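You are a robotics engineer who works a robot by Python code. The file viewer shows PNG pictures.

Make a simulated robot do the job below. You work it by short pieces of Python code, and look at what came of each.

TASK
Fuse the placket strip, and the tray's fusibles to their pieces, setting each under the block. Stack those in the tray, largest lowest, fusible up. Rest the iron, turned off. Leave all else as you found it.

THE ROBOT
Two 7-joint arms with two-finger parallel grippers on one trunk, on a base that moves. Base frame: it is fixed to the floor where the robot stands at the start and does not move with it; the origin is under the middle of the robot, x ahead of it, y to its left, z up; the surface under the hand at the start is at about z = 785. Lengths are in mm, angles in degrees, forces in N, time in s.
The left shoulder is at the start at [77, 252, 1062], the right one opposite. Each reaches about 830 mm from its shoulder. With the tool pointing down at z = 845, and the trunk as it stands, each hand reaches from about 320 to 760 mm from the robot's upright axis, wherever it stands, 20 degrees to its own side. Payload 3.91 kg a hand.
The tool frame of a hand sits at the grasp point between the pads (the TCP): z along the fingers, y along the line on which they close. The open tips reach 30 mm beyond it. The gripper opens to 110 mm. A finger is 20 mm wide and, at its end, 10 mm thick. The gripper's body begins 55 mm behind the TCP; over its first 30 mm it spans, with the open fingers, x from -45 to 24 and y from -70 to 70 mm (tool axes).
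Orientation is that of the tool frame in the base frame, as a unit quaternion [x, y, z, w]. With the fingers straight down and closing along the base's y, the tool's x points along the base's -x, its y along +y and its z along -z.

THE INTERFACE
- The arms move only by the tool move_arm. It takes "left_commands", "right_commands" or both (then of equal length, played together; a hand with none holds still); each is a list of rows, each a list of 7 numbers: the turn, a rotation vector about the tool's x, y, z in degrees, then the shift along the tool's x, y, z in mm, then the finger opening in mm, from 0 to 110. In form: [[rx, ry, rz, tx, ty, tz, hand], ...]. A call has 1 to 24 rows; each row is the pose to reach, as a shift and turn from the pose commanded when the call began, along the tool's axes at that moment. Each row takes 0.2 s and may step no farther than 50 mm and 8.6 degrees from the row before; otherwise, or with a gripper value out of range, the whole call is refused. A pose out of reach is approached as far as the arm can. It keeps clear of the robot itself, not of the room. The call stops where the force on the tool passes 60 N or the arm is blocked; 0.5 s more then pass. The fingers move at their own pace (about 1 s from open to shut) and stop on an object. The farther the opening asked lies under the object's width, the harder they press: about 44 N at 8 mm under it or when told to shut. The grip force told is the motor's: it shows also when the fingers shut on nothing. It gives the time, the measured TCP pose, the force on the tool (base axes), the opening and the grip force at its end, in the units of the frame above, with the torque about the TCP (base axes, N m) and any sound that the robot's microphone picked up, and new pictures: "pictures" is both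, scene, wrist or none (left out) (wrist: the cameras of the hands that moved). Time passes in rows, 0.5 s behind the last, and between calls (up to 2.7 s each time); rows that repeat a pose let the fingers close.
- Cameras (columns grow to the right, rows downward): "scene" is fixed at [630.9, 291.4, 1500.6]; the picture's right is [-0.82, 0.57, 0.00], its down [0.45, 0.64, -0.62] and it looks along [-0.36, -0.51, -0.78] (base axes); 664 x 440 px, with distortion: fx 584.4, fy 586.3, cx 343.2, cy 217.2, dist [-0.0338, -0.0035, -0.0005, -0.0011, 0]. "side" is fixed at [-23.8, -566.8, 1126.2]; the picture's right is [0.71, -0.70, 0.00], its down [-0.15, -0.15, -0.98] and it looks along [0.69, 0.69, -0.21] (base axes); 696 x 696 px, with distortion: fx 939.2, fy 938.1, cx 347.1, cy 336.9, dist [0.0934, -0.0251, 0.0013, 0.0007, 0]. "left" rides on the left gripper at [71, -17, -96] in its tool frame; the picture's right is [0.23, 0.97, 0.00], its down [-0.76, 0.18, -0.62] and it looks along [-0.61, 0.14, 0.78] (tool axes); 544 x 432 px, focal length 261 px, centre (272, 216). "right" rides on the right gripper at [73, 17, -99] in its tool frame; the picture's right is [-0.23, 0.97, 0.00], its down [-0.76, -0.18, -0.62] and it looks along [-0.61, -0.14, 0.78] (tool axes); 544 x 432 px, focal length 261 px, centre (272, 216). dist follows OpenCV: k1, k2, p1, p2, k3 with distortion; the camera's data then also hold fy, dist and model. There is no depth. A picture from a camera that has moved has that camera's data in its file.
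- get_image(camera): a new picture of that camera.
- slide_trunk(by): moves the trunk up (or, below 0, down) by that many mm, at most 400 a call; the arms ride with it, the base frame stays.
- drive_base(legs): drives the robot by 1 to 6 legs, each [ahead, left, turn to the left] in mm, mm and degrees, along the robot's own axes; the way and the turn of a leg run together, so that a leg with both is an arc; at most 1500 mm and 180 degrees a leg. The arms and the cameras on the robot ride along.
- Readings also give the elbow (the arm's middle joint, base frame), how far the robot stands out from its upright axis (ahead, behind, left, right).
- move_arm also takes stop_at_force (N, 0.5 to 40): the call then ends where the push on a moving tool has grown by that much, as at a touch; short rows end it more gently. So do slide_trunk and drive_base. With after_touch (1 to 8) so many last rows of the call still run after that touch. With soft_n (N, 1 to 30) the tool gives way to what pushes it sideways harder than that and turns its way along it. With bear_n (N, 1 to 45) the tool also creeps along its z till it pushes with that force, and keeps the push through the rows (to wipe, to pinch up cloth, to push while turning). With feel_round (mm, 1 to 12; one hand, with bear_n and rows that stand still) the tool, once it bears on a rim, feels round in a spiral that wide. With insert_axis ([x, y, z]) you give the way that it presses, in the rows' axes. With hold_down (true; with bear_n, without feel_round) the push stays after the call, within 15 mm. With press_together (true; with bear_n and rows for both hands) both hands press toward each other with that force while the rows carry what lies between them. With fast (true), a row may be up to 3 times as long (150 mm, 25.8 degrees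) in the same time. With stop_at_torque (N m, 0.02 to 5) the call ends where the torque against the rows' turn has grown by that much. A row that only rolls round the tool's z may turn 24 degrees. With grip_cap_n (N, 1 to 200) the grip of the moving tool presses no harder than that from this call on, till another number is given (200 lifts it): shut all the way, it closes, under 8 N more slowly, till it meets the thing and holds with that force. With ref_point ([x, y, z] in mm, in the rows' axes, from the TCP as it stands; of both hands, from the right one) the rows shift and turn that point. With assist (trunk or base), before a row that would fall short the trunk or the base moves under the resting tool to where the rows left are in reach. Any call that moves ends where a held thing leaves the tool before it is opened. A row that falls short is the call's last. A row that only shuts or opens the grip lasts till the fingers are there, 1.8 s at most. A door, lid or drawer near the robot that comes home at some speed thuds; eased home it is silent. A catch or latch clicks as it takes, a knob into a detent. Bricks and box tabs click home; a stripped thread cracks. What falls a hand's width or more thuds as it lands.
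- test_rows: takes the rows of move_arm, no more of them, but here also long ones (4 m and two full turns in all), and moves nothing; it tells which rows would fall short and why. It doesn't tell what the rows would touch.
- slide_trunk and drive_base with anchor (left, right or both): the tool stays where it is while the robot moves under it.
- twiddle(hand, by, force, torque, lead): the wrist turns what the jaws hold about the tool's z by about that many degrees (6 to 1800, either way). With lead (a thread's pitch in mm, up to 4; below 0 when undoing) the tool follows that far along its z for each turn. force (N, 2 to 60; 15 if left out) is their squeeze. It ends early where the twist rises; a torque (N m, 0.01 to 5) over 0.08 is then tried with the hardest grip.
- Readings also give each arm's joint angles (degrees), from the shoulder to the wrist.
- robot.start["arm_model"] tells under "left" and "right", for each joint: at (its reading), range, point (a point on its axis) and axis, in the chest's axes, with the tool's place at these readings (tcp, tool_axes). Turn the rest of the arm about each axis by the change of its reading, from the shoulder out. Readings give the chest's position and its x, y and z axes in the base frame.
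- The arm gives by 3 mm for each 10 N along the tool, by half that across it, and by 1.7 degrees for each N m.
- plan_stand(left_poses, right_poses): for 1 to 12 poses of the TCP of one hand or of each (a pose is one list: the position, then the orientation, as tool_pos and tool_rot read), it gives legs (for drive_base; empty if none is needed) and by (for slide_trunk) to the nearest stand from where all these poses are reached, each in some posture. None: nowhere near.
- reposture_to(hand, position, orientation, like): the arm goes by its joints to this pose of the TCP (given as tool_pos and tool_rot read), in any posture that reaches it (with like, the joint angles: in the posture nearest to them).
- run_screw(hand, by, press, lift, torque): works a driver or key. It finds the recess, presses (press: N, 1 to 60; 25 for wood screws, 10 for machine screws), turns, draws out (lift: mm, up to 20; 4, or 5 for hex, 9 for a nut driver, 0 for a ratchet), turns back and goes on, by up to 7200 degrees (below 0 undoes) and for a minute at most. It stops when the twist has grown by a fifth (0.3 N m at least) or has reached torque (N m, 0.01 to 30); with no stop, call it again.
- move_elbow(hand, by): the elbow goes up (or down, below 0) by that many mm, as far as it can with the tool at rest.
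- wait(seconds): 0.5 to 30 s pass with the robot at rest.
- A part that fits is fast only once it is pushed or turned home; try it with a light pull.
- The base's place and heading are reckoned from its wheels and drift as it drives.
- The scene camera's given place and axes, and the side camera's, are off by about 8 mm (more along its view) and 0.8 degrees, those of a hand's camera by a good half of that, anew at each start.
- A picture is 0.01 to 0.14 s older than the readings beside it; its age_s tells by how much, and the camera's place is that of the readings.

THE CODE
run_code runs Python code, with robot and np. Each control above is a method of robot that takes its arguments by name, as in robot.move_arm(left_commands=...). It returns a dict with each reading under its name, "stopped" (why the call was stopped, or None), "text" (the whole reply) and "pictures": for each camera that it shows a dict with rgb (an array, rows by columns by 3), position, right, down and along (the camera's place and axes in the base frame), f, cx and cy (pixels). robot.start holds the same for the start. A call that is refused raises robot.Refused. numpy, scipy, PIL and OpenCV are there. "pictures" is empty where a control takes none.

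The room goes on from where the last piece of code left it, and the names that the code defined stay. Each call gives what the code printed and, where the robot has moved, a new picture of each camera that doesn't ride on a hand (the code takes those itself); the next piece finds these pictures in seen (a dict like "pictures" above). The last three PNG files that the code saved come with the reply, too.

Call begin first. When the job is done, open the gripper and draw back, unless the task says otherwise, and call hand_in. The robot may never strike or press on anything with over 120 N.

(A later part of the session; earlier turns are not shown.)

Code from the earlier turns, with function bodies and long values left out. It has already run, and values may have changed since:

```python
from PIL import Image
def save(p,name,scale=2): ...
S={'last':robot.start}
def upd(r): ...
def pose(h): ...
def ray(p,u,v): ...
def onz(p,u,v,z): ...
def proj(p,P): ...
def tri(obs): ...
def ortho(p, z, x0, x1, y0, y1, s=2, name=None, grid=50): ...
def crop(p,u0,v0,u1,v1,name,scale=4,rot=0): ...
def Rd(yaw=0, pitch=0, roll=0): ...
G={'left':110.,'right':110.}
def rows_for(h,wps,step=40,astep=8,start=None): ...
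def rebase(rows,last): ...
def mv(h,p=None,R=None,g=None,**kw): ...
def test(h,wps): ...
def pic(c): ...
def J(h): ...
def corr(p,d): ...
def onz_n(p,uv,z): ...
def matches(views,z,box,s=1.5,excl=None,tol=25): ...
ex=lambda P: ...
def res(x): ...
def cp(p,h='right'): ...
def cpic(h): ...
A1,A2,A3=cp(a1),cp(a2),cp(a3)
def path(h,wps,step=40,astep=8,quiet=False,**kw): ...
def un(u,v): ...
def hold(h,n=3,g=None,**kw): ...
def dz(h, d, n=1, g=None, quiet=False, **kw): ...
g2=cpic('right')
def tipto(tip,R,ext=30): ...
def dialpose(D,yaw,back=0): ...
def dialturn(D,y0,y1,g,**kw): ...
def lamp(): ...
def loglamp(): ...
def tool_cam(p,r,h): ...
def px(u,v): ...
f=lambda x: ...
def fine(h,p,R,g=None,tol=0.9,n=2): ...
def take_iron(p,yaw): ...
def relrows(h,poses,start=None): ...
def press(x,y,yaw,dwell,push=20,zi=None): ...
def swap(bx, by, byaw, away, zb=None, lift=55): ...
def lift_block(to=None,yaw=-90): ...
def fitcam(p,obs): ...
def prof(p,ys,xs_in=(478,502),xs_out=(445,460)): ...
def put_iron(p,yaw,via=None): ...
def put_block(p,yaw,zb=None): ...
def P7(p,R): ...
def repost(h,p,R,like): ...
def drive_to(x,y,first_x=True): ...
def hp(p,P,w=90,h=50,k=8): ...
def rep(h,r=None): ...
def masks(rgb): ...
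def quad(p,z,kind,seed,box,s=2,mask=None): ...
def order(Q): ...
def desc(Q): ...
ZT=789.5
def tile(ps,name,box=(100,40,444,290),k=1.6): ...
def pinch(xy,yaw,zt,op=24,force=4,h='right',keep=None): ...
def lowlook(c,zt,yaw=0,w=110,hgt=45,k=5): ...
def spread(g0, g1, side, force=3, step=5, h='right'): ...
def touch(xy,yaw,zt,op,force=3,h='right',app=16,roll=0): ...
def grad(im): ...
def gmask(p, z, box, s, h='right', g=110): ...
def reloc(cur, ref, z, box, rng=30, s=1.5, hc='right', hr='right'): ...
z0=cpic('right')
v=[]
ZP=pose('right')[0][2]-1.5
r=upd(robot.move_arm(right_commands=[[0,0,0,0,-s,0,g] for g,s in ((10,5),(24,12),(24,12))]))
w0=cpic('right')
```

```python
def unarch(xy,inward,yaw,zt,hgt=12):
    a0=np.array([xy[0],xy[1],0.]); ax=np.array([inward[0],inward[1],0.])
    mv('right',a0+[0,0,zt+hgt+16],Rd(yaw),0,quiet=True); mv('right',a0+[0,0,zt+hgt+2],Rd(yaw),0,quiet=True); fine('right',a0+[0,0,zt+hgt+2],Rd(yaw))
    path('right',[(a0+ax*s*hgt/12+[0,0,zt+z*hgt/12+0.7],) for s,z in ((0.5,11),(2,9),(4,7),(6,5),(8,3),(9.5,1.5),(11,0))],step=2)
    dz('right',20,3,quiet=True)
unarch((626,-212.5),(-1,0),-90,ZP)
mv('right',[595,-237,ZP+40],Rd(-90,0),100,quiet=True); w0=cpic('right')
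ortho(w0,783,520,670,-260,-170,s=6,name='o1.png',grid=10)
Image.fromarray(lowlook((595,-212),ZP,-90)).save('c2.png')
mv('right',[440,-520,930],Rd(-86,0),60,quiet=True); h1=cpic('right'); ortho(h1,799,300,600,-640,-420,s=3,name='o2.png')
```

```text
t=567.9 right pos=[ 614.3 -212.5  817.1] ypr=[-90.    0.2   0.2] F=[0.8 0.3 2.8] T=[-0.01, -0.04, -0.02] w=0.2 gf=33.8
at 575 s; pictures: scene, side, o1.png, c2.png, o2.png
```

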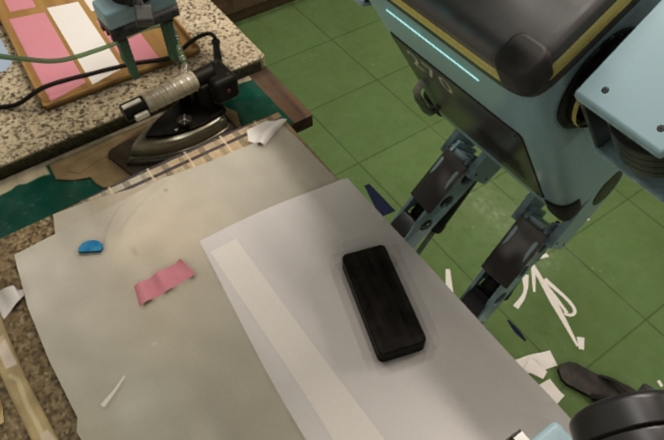

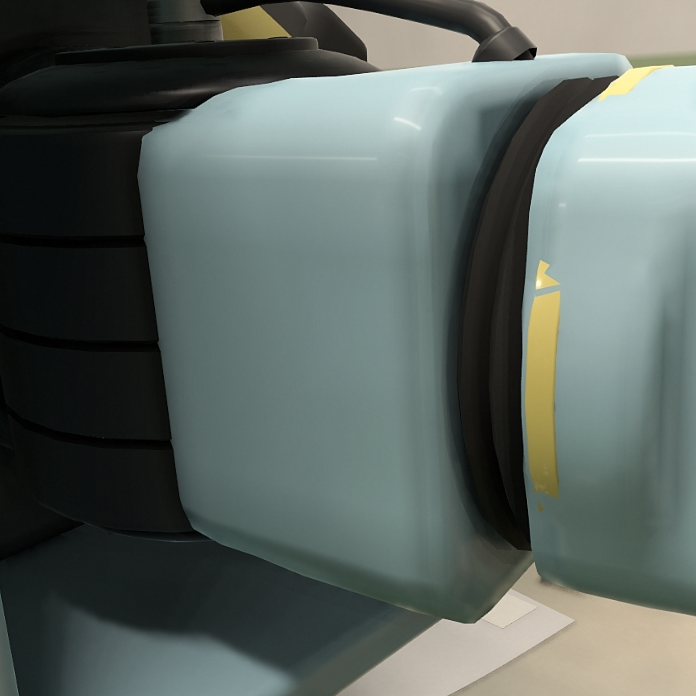

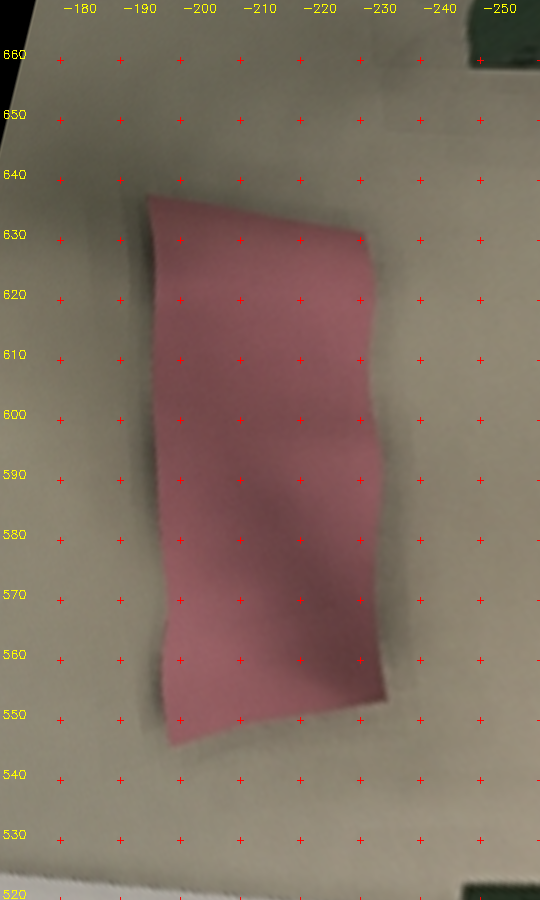

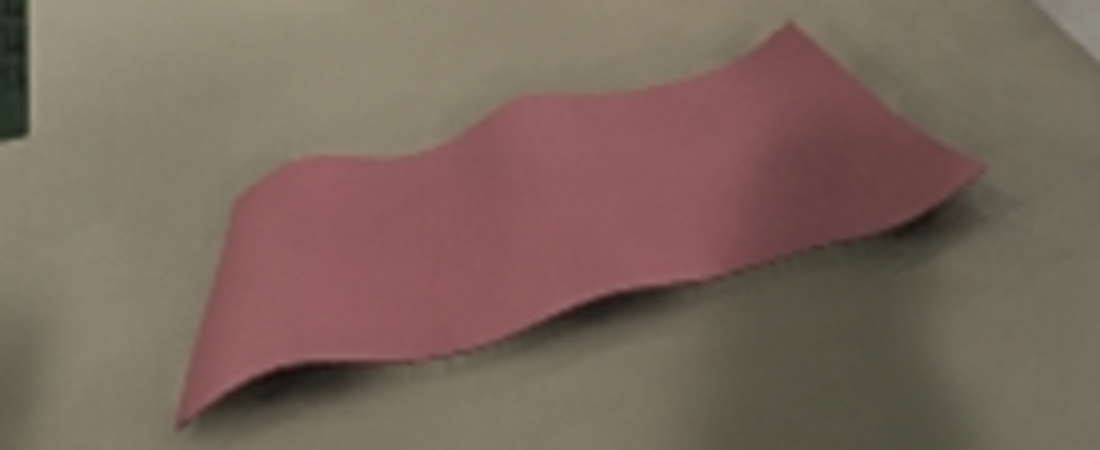

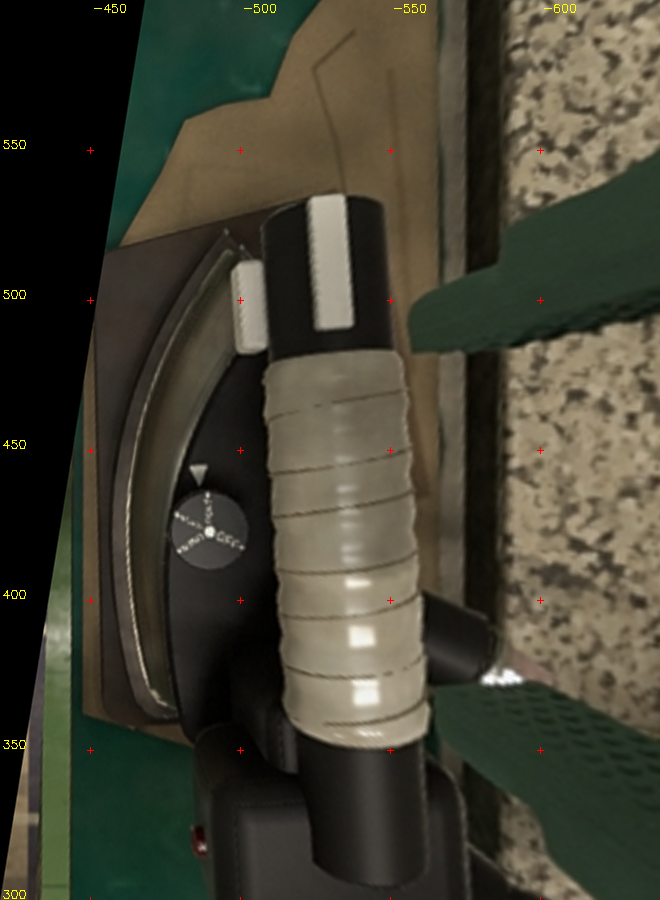

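```python
OFF=np.array([-1,5.3])
mv('right',[420,-517,960],Rd(-176.5),58,quiet=True)
test('right',[([419,-517,1000],Rd(-176.5)),([600,-214,1000],Rd(-180)),([600,-214,885],Rd(-180))])
print(loglamp())
take_iron([419.5,-517,847],-176.5)
path('right',[([419,-517,990],),([600,-214,990],Rd(-180)),([600,-214,930],)],step=25,astep=5); J('right')
m4=cpic('right'); save(m4,'c1.png')
```

```text
every row is in reach
(578.3, (31, 129))
t=583.2 right pos=[ 417.6 -516.3  848.5] ypr=[-176.4    0.2   -0.1] F=[ 0.  -0.2 -0.7] T=[0.01, 0.0, 0.01] w=58.3 gf=0.0
t=584.0 right pos=[ 419.1 -517.5  847.5] ypr=[-176.2    0.2    0.1] F=[ 0.5 -3.6  0.1] T=[0.06, 0.02, -0.14] w=31.3 gf=44.2
t=586.7 right pos=[ 419.5 -518.   948.1] ypr=[-176.     0.3   -0.1] F=[  0.6   1.3 -21.3] T=[0.01, -0.17, 0.24] w=31.3 gf=43.2
t=591.2 right pos=[ 602.4 -214.4  930.2] ypr=[179.2  -0.    0.1] F=[  0.8   0.3 -20.7] T=[0.02, -0.07, 0.03] w=31.3 gf=43.9
right [121.9, 19.7, -88.2, 81.3, -88.8, 92.6, 62.3] elbow [428.9, -468.9, 1106.2] chest [88.5, -132.0, 1106.4] base [29.0, -132.7, -0.2]
at 591 s; pictures: scene, side, c1.png
```

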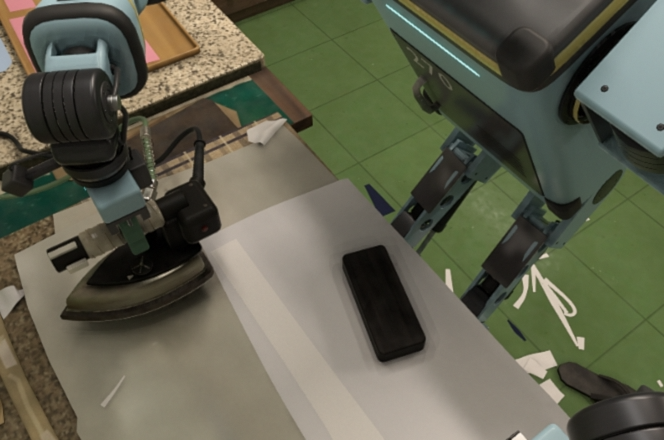

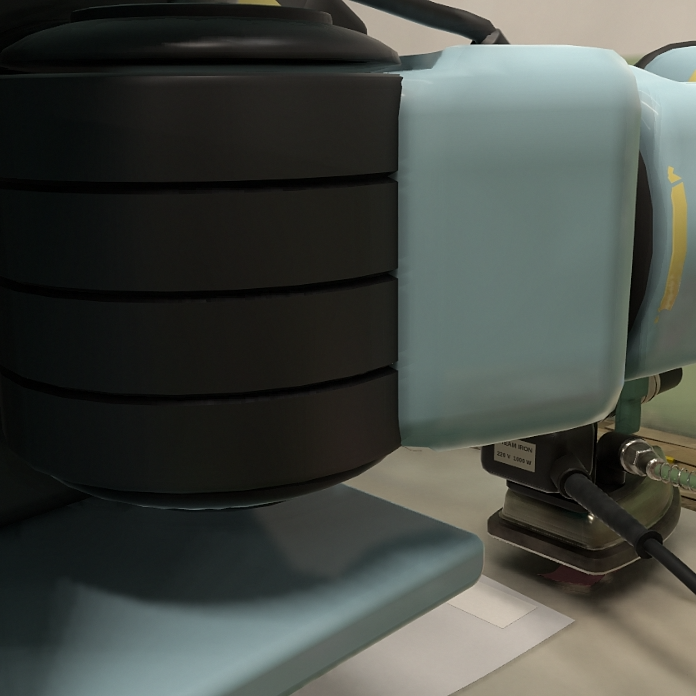

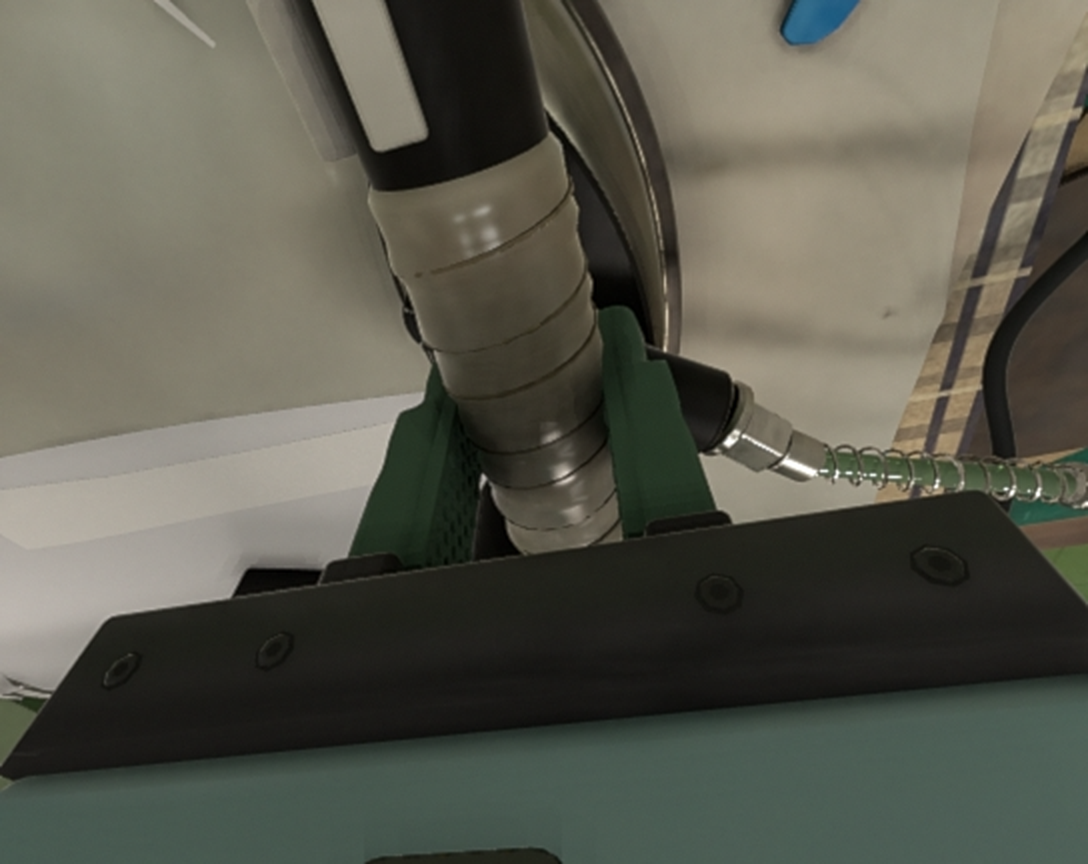

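```python
ZI=897.5
press(600,-214,-180,6,push=15)
m5=pic('scene'); save(m5,'c2.png')
dz('right',30,3,quiet=True); 
path('right',[([600,-214,1000],),([418,-519,1000],Rd(-176.5)),([418,-519,930],)],step=25,astep=5)
m4=cpic('right'); save(m4,'c1.png')
```

```text
t=597.0 right pos=[ 600.6 -211.4  898. ] ypr=[-179.8    0.1   -0. ] F=[ 1.3 -1.6 12.9] T=[-0.2, 0.27, -0.02] w=31.3 gf=44.0
t=600.9 right pos=[ 600.6 -211.3  898. ] ypr=[-179.8   -0.1    0.1] F=[ 0.8 -1.  11.3] T=[-0.19, 0.29, 0.01] w=31.3 gf=43.6
t=607.0 right pos=[ 418.3 -519.   930.7] ypr=[-176.9   -0.    -0.1] F=[  0.6   0.7 -20.8] T=[0.05, -0.22, 0.26] w=31.3 gf=43.5
at 607 s; pictures: scene, side, c2.png, c1.png
```

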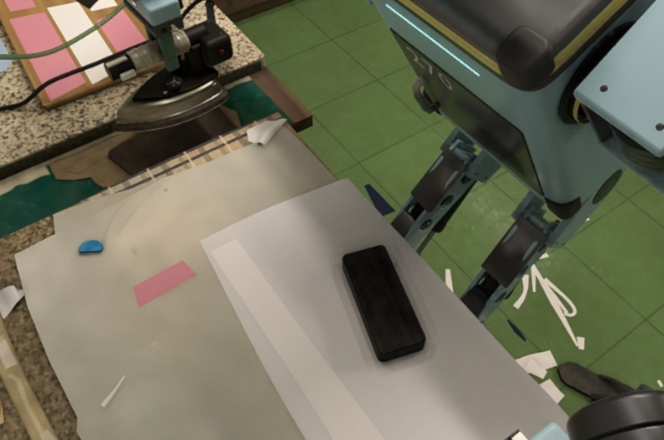

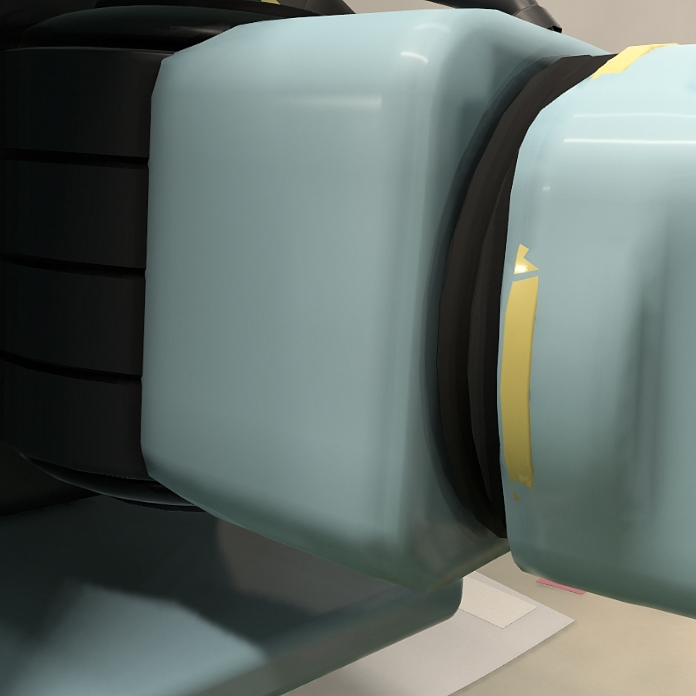

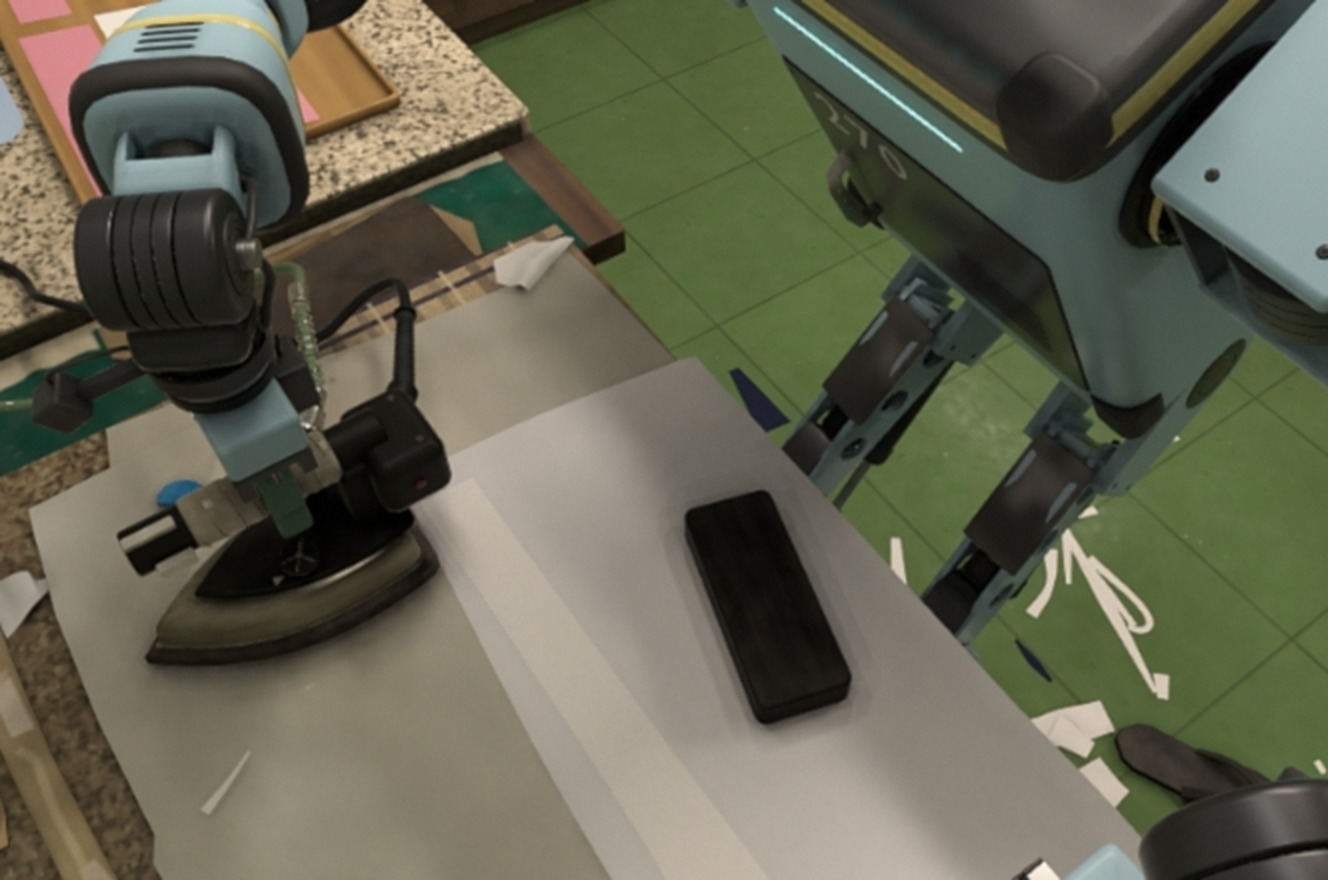

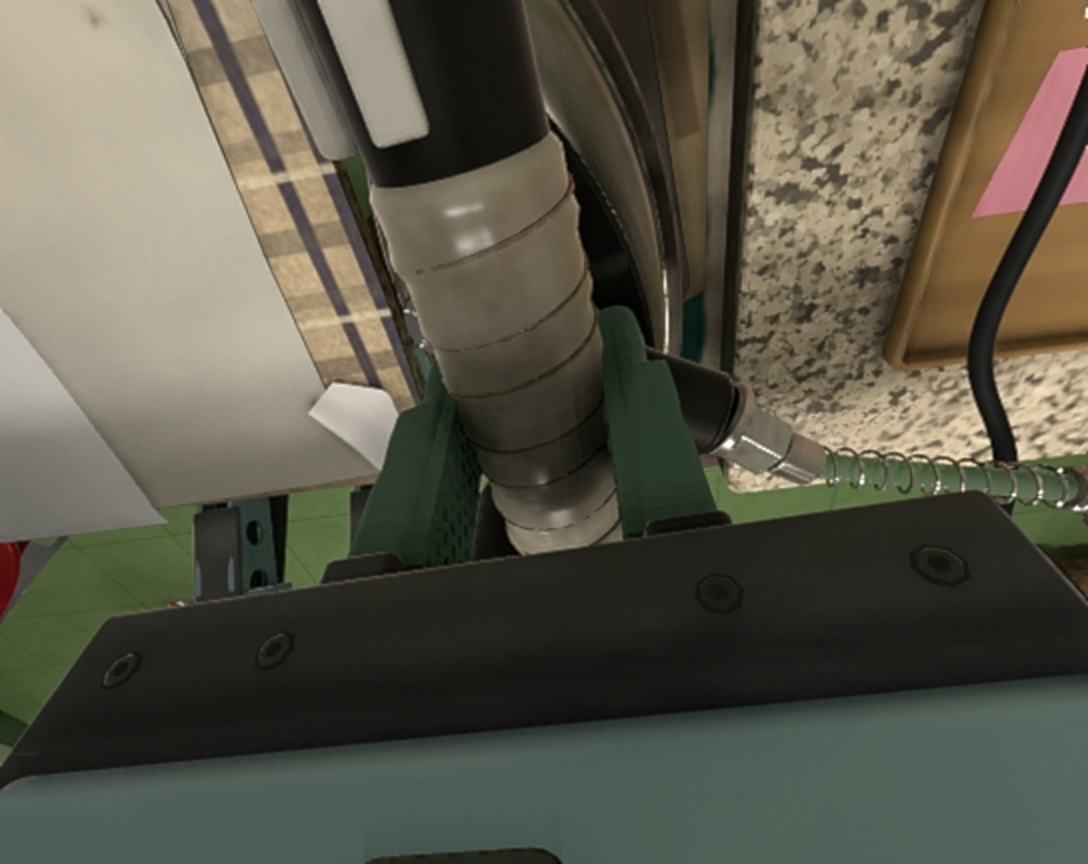

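```python
def put_iron(p,yaw,via=None):
    p=np.array(p,float)
    if via is not None: path('right',via+[(p+[0,0,85],Rd(yaw))],step=25,astep=5,quiet=True)
    mv('right',p+[0,0,18],Rd(yaw),step=15,quiet=True); fine('right',p+[0,0,18],Rd(yaw))
    r=dz('right',-(pose('right')[0][2]-p[2]-3),4,quiet=True)
    for i in range(10):
        if r['right_wrist_force'][2]>-5: break
        r=dz('right',-2,1,quiet=True)
    rep('right',r); out=pose('right')
    hold('right',2,58)
    dz('right',100,4,quiet=True)
    return out
IR=put_iron([418,-519,846],-176.5); IRW=IR[0][:2]-OFF
mv('right',[560,-280,950],Rd(-90),100,quiet=True)
mv('right',[592,-240,ZP+45],Rd(-90,0),100,quiet=True); w0=cpic('right')
ortho(w0,783,520,670,-260,-170,s=6,name='o1.png',grid=10)
for z in (783,785): print(z,desc(quad(w0,z,'pink',(592,-214),(520,670,-260,-170),s=4)))
Image.fromarray(lowlook((595,-212),ZP,-90)).save('c2.png')
```

```text
t=612.3 right pos=[ 417.7 -517.6  848.5] ypr=[-176.4    0.3   -0. ] F=[-0.8  1.4 -3.4] T=[-0.13, 0.25, 0.18] w=31.3 gf=44.2
t=614.6 right pos=[ 418.4 -516.7  848.6] ypr=[-176.4   -0.2   -0.2] F=[-0.2 -0.7 -0.7] T=[0.02, 0.0, -0.01] w=58.3 gf=0.0
783 {'c': array([ 592.6, -213.9], dtype=float32), 'ang': -178.77, 'L': 90.9, 'l': 78.0, 'W': 34.8}
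785 {'c': array([ 592.8, -213.3], dtype=float32), 'ang': -178.8, 'L': 89.8, 'l': 77.2, 'W': 34.3}
at 623 s; pictures: scene, side, o1.png, c2.png
```

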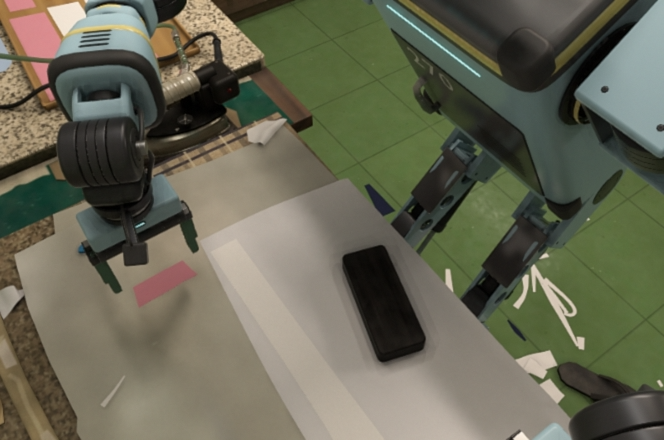

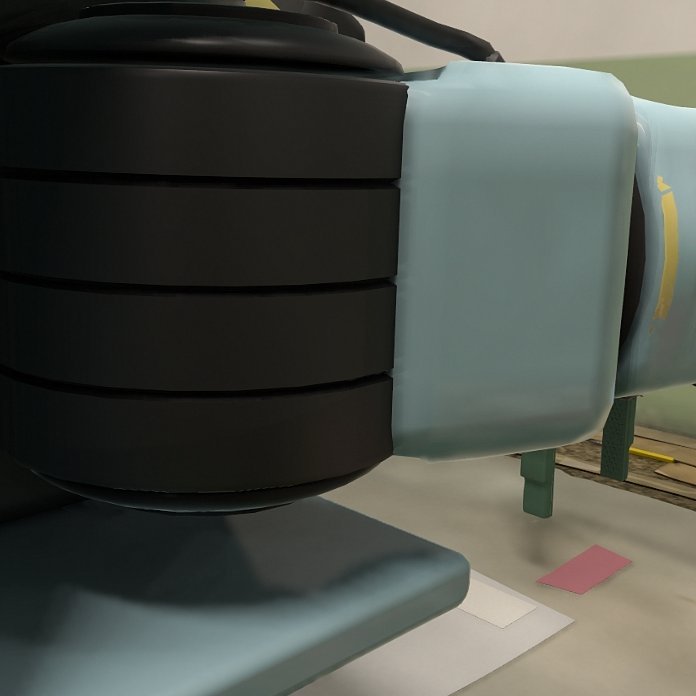

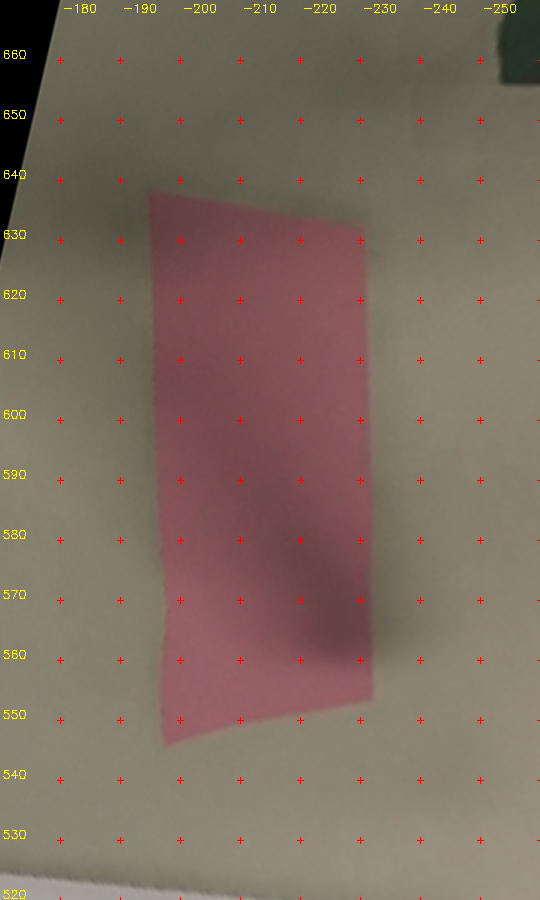

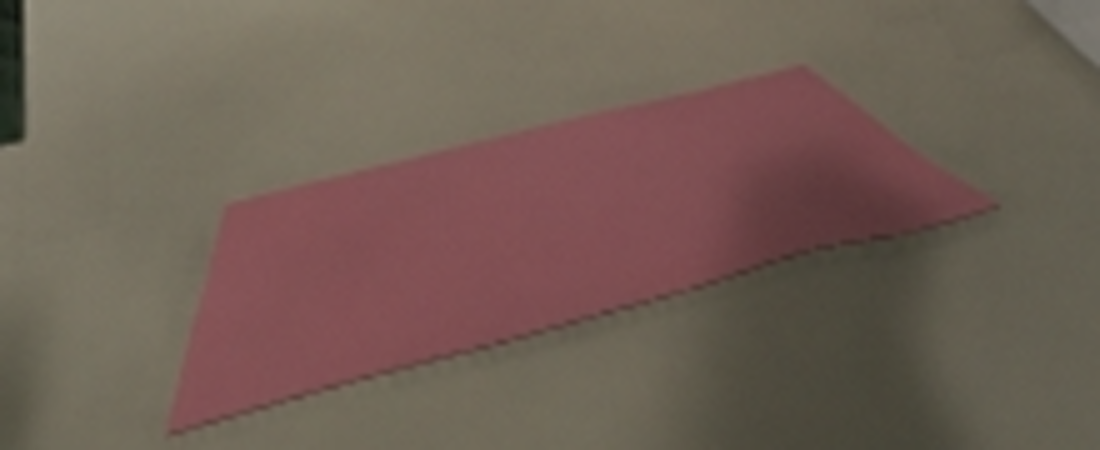

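```python
def to_tray(y=-676):
    if pose('right')[0][2]<1020: dz('right',1040-pose('right')[0][2],int(np.ceil((1040-pose('right')[0][2])/35)),quiet=True)
    b=S['last']['robot x, y, heading']
    mv('right',[b[0]+450,b[1]-230,max(1040,pose('right')[0][2])],Rd(0),quiet=True,step=30)
    drive_to(-70,y,first_x=True)
to_tray()
mv('right',[365,-1044,860],Rd(0),100,quiet=True); w1=cpic('right')
Q=quad(w1,758,'white',(334,-1044),(290,372,-1120,-970),s=4); print(Q,desc(Q)); J('right')
ortho(w1,758,280,400,-1130,-960,s=5,name='o1.png',grid=10)
```

```text
base [-62.6, -667.1, -0.0] None
[[  316.3  -995.8]
 [  313.8 -1083.3]
 [  341.9 -1077.9]
 [  344.  -1002.8]] {'c': array([  329., -1040.], dtype=float32), 'ang': -91.65, 'L': 87.5, 'l': 75.1, 'W': 27.9}
right [110.5, 74.4, -87.5, 118.4, -95.5, 85.2, -135.8] elbow [123.9, -1234.2, 1078.2] chest [-8.5, -667.1, 1104.8] base [-62.6, -666.8, -0.0]
at 635 s; pictures: scene, side, o1.png
```

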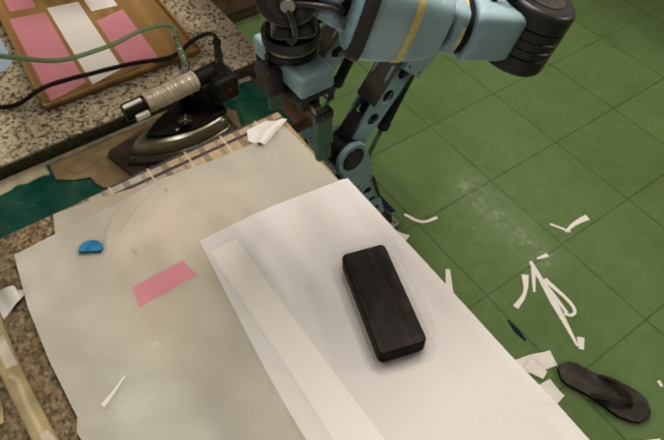

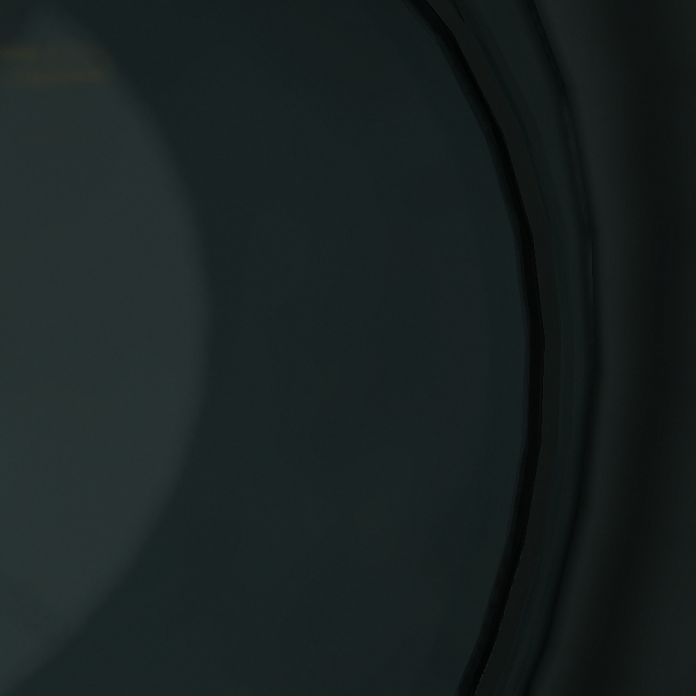

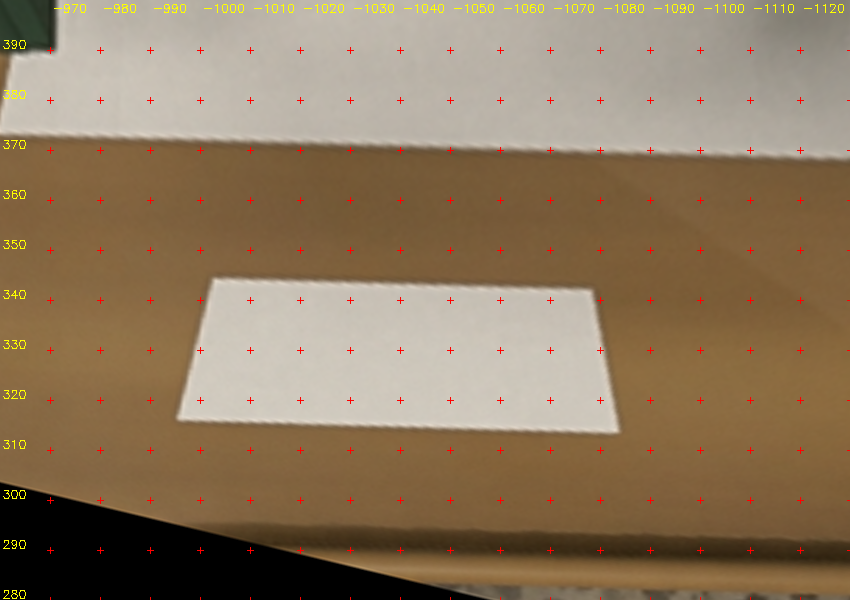

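```python
def ends(Q):
    # returns mid points of the two ends and unit axis (from end a to end b)
    a=(Q[0]+Q[3])/2; b=(Q[1]+Q[2])/2; d=(Q[1]-Q[0])+(Q[2]-Q[3]); return a,b,d/np.linalg.norm(d)
def endpinch(E,u,zt,op=26,tail=11,force=4,keep=None,h='right'):
    # E: end mid point, u: unit vector pointing inward; tool +y = u
    yaw=np.degrees(np.arctan2(u[1],u[0]))-90
    c=np.array(E)+np.array(u)*(tail+op/2)
    touch(c,yaw,zt+1.2,op,force,h=h,app=10)
    if keep is not None: keep.append(cpic(h))
    gs=list(np.arange(op-5,0.5,-5))+[0,0,0]
    rows=[[0,0,0,0,float((op-max(g,1.4))/2),0,float(g)] for g in gs]
    r=upd(robot.move_arm(**{h+'_commands':rows},bear_n=force)); G[h]=0; rep(h)
    if keep is not None: keep.append(cpic(h))
    return yaw
a,b,d=ends(Q); v=[]
yaw=endpinch(b,-d,ZT,keep=v)
dz('right',[0,3,20],4,quiet=True); v.append(cpic('right'))
dz('right',[0,15,70],7); v.append(cpic('right'))
tile(v,'c1.png',box=(160,30,400,220),k=2.2)
```

```text
t=639.7 right pos=[  327.8 -1056.9   790.8] ypr=[-1.6  0.  -0.3] F=[-0.6 -1.3  5.7] T=[0.08, 0.05, -0.02] w=25.8 gf=0.0
t=641.5 right pos=[  328.7 -1045.    790.6] ypr=[-1.6 -0.1 -0.3] F=[-0.4 -0.4  5.3] T=[-0.04, -0.02, -0.01] w=1.2 gf=44.3
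t=644.5 right pos=[  328.9 -1026.8   878.6] ypr=[-1.6 -0.1 -0.2] F=[-0.2 -0.1  1. ] T=[0.02, 0.01, 0.0] w=1.2 gf=44.2
at 645 s; pictures: scene, side, c1.png
```

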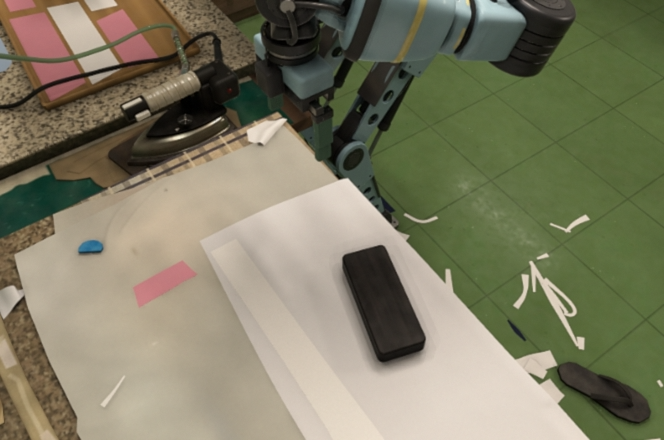

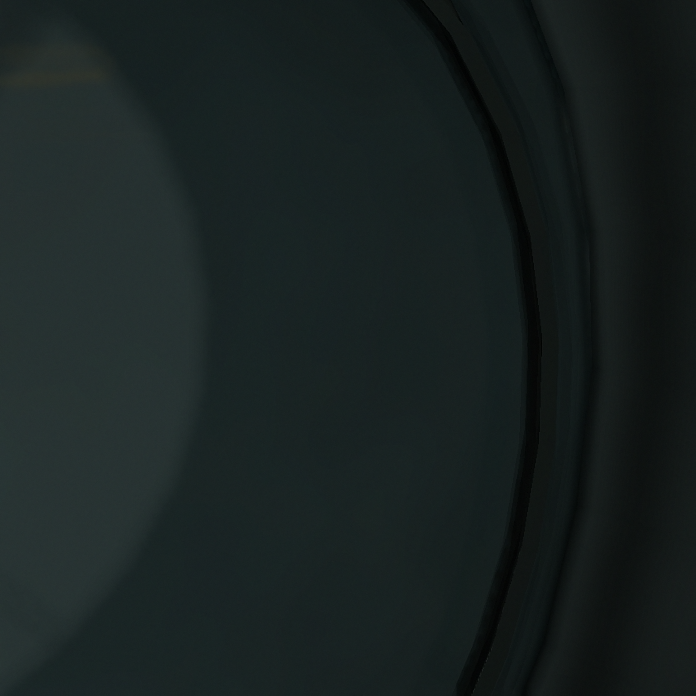

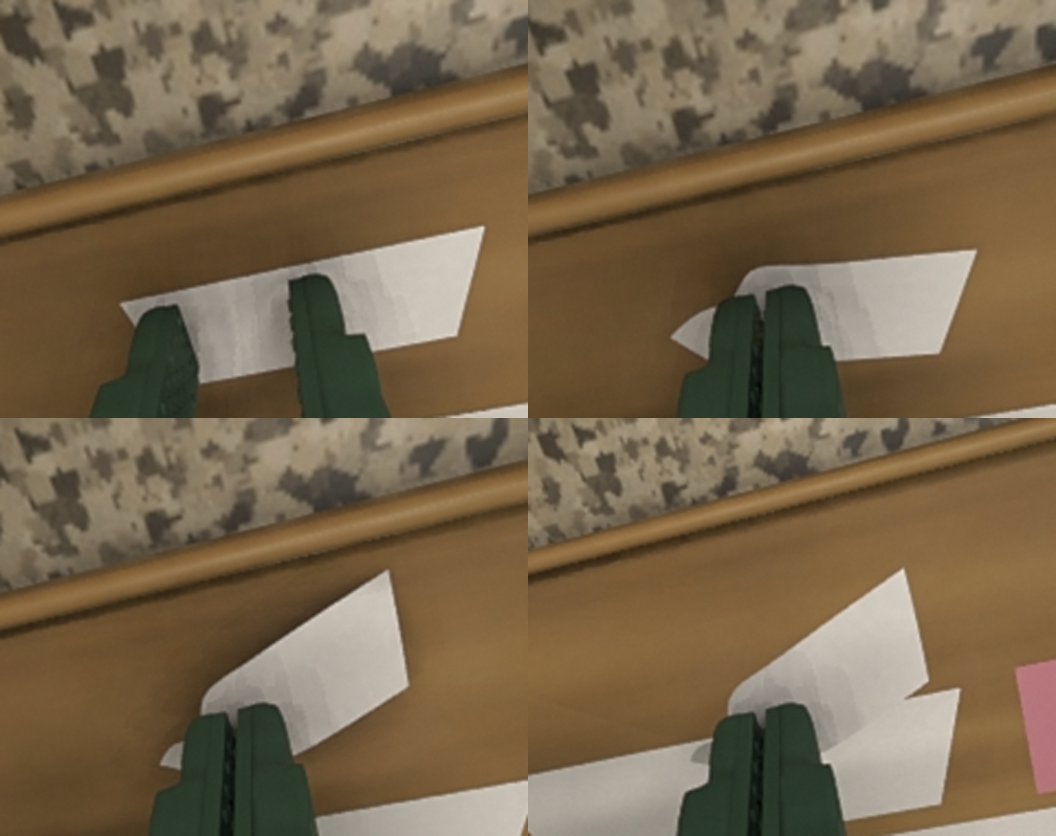

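```python
def to_pad(x=35,y=-130,z=1050,yaw=-90):
    b=S['last']['robot x, y, heading']
    mv('right',[b[0]+450,b[1]-260,z],Rd(yaw/2),quiet=True,step=25); mv('right',[b[0]+450,b[1]-260,z],Rd(yaw),quiet=True,step=25)
    drive_to(x,y,first_x=False)
mv('right',[335,-1020,1000],quiet=True,step=25)
to_pad()
mv('right',[520,-270,950],Rd(-90),quiet=True,step=25); z0=cpic('right'); OFF=reloc(z0,g2,782,(440,560,-290,-180))[0]; print('OFF',OFF)
mv('right',[575,-262,ZP+60],Rd(-90),quiet=True,step=25); w0=cpic('right')
QP=quad(w0,783,'pink',(592,-214),(520,670,-260,-170),s=4); print(QP,desc(QP))
save(w0,'c1.png')
```

```text
base [32.2, -137.6, -0.2] None
OFF [2. 4.]
[[ 638.6 -196.7]
 [ 547.8 -198.9]
 [ 554.3 -233.2]
 [ 632.1 -231.9]] {'c': array([ 593.2, -215.2], dtype=float32), 'ang': -178.79, 'L': 90.8, 'l': 77.9, 'W': 34.8}
at 658 s; pictures: scene, side, c1.png
```

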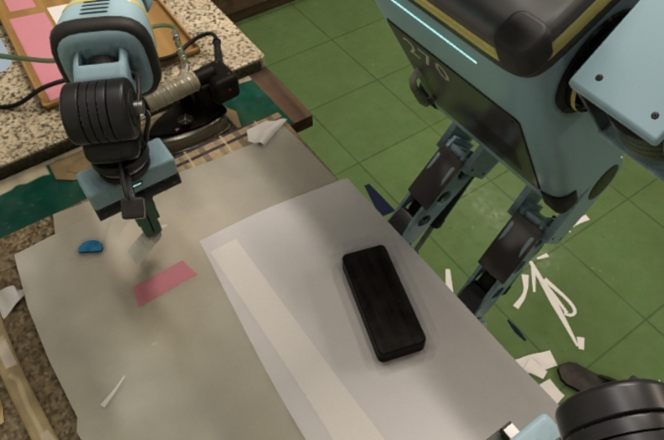

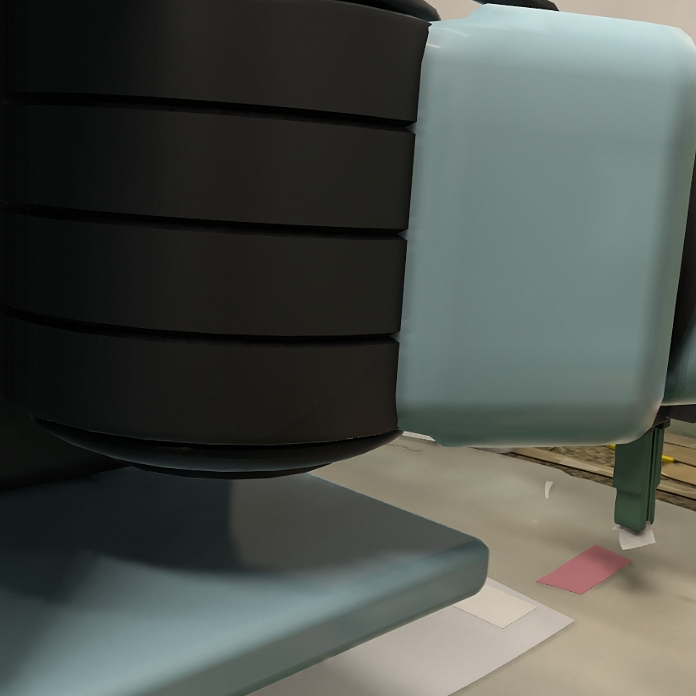

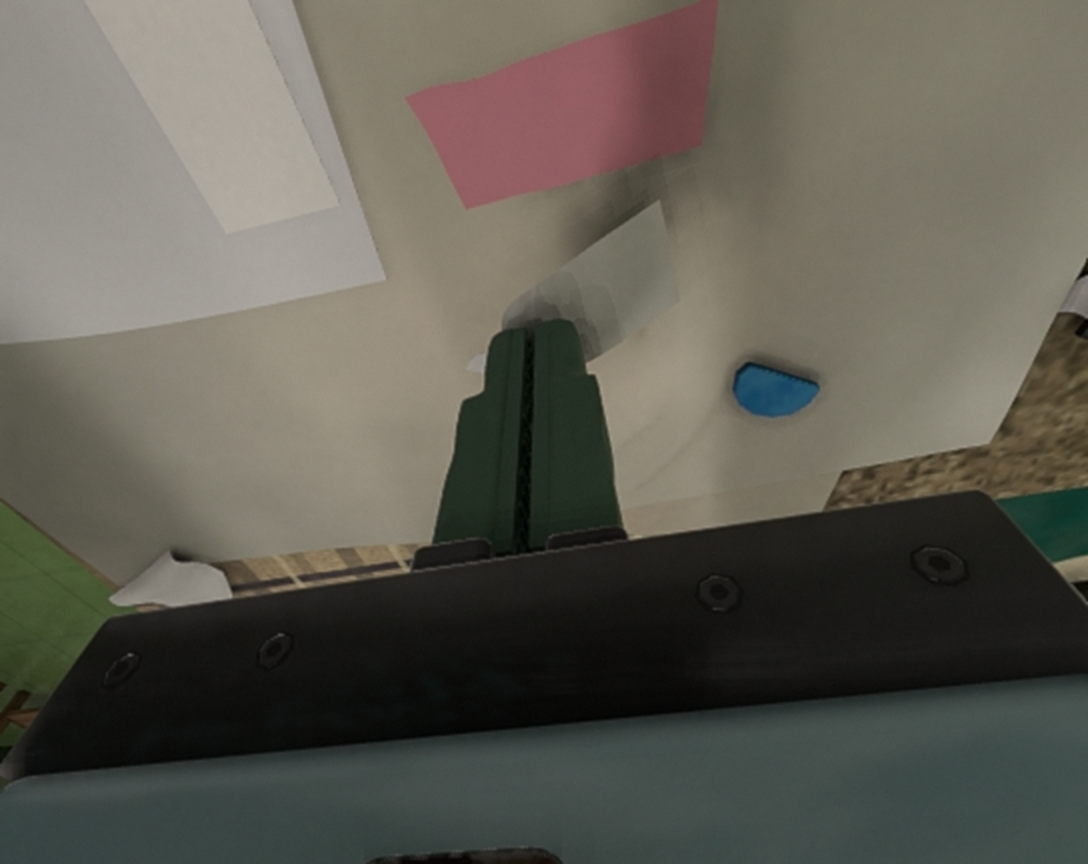

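```python
u=np.array([np.cos(np.radians(1.2)),np.sin(np.radians(1.2)),0]); T=np.array([588.2,-215.3,0]); R=Rd(-88.8); v=[]
s=T+u*16+[0,0,ZP+45]; mv('right',s,R,quiet=True,step=20); fine('right',s,R)
path('right',[(T+u*10+[0,0,ZP+28],),(T+[0,0,ZP+14],)],step=4,quiet=True); fine('right',T+[0,0,ZP+14],R,tol=0.7); v.append(cpic('right'))
mv('right',T+[0,0,ZP+5.5],R,step=3); v.append(cpic('right'))
tile(v,'c1.png',box=(160,30,400,220),k=2.2)
ortho(v[-1],784,520,670,-260,-170,s=6,name='o1.png',grid=10)
```

```text
t=665.0 right pos=[ 587.  -215.   821.5] ypr=[-88.7  -0.2   0.1] F=[ 0.1 -1.2  0.3] T=[0.04, 0.0, 0.01] w=1.2 gf=43.8
at 665 s; pictures: scene, side, c1.png, o1.png
```

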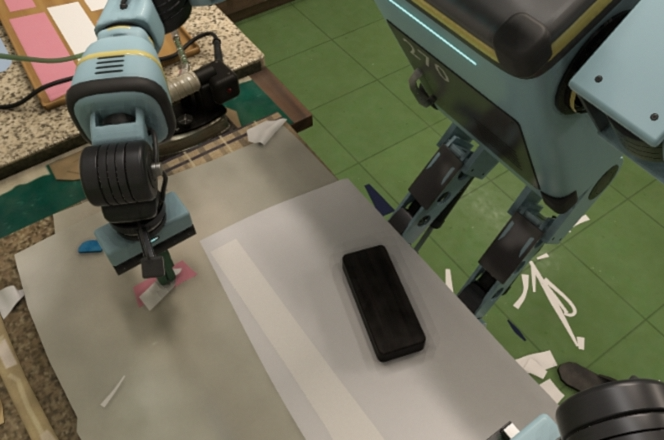

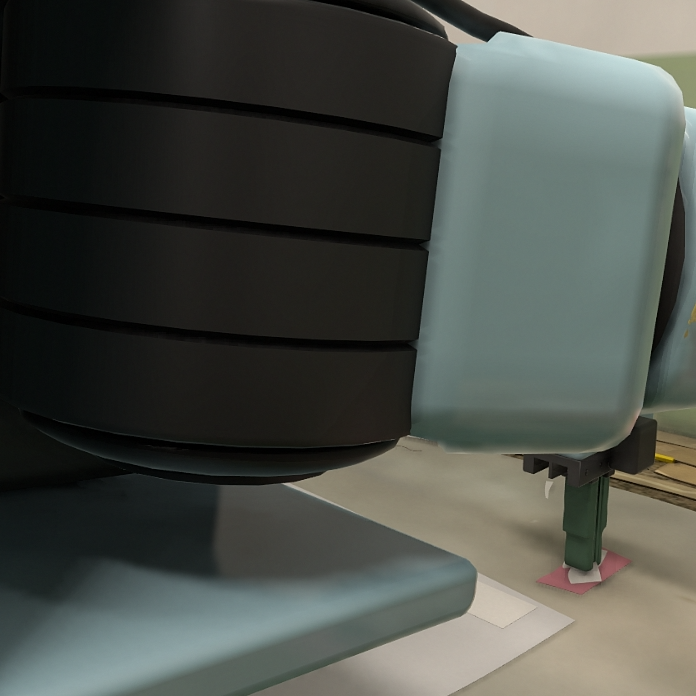

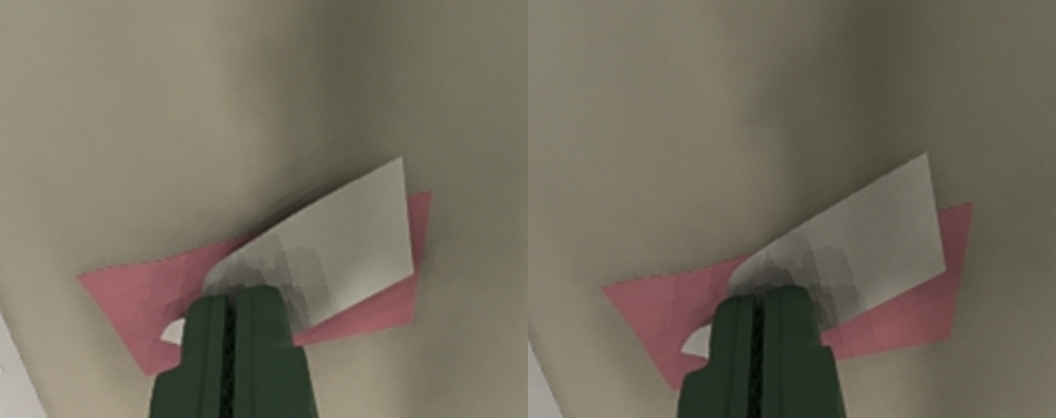

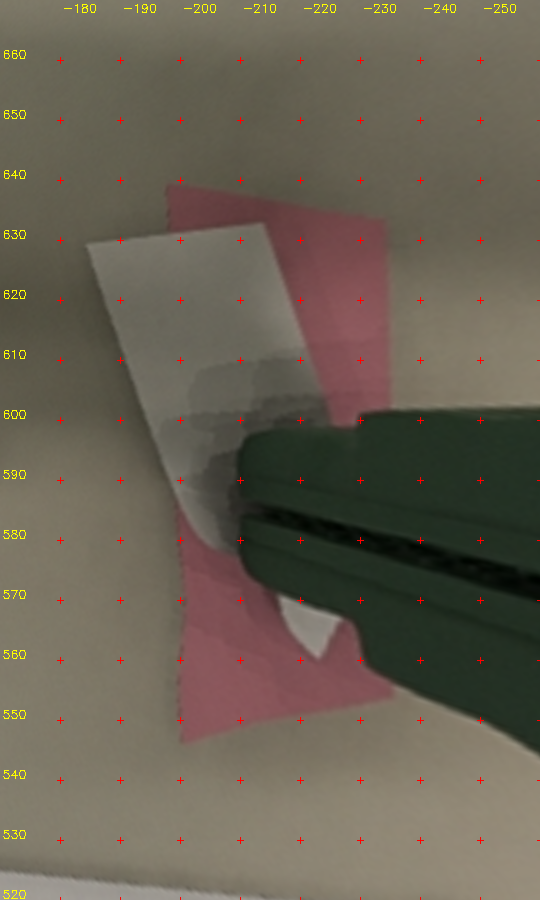

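```python
v=[]
T=np.array([587,-215,0]); R=Rd(-88.7-18.5)
dz('right',9,2,quiet=True); mv('right',T+[0,0,ZP+15],R,astep=3,quiet=True); fine('right',T+[0,0,ZP+15],R,tol=0.7)
mv('right',T+[0,0,ZP+5],R,step=3); v.append(cpic('right'))
ortho(v[-1],784,520,670,-260,-170,s=6,name='o1.png',grid=10)
```

```text
t=669.4 right pos=[ 587.4 -215.1  820.4] ypr=[-106.8   -0.2   -0.3] F=[ 1.  -0.9 -0.2] T=[0.0, -0.04, 0.04] w=1.2 gf=44.0
at 669 s; pictures: scene, side, o1.png
```

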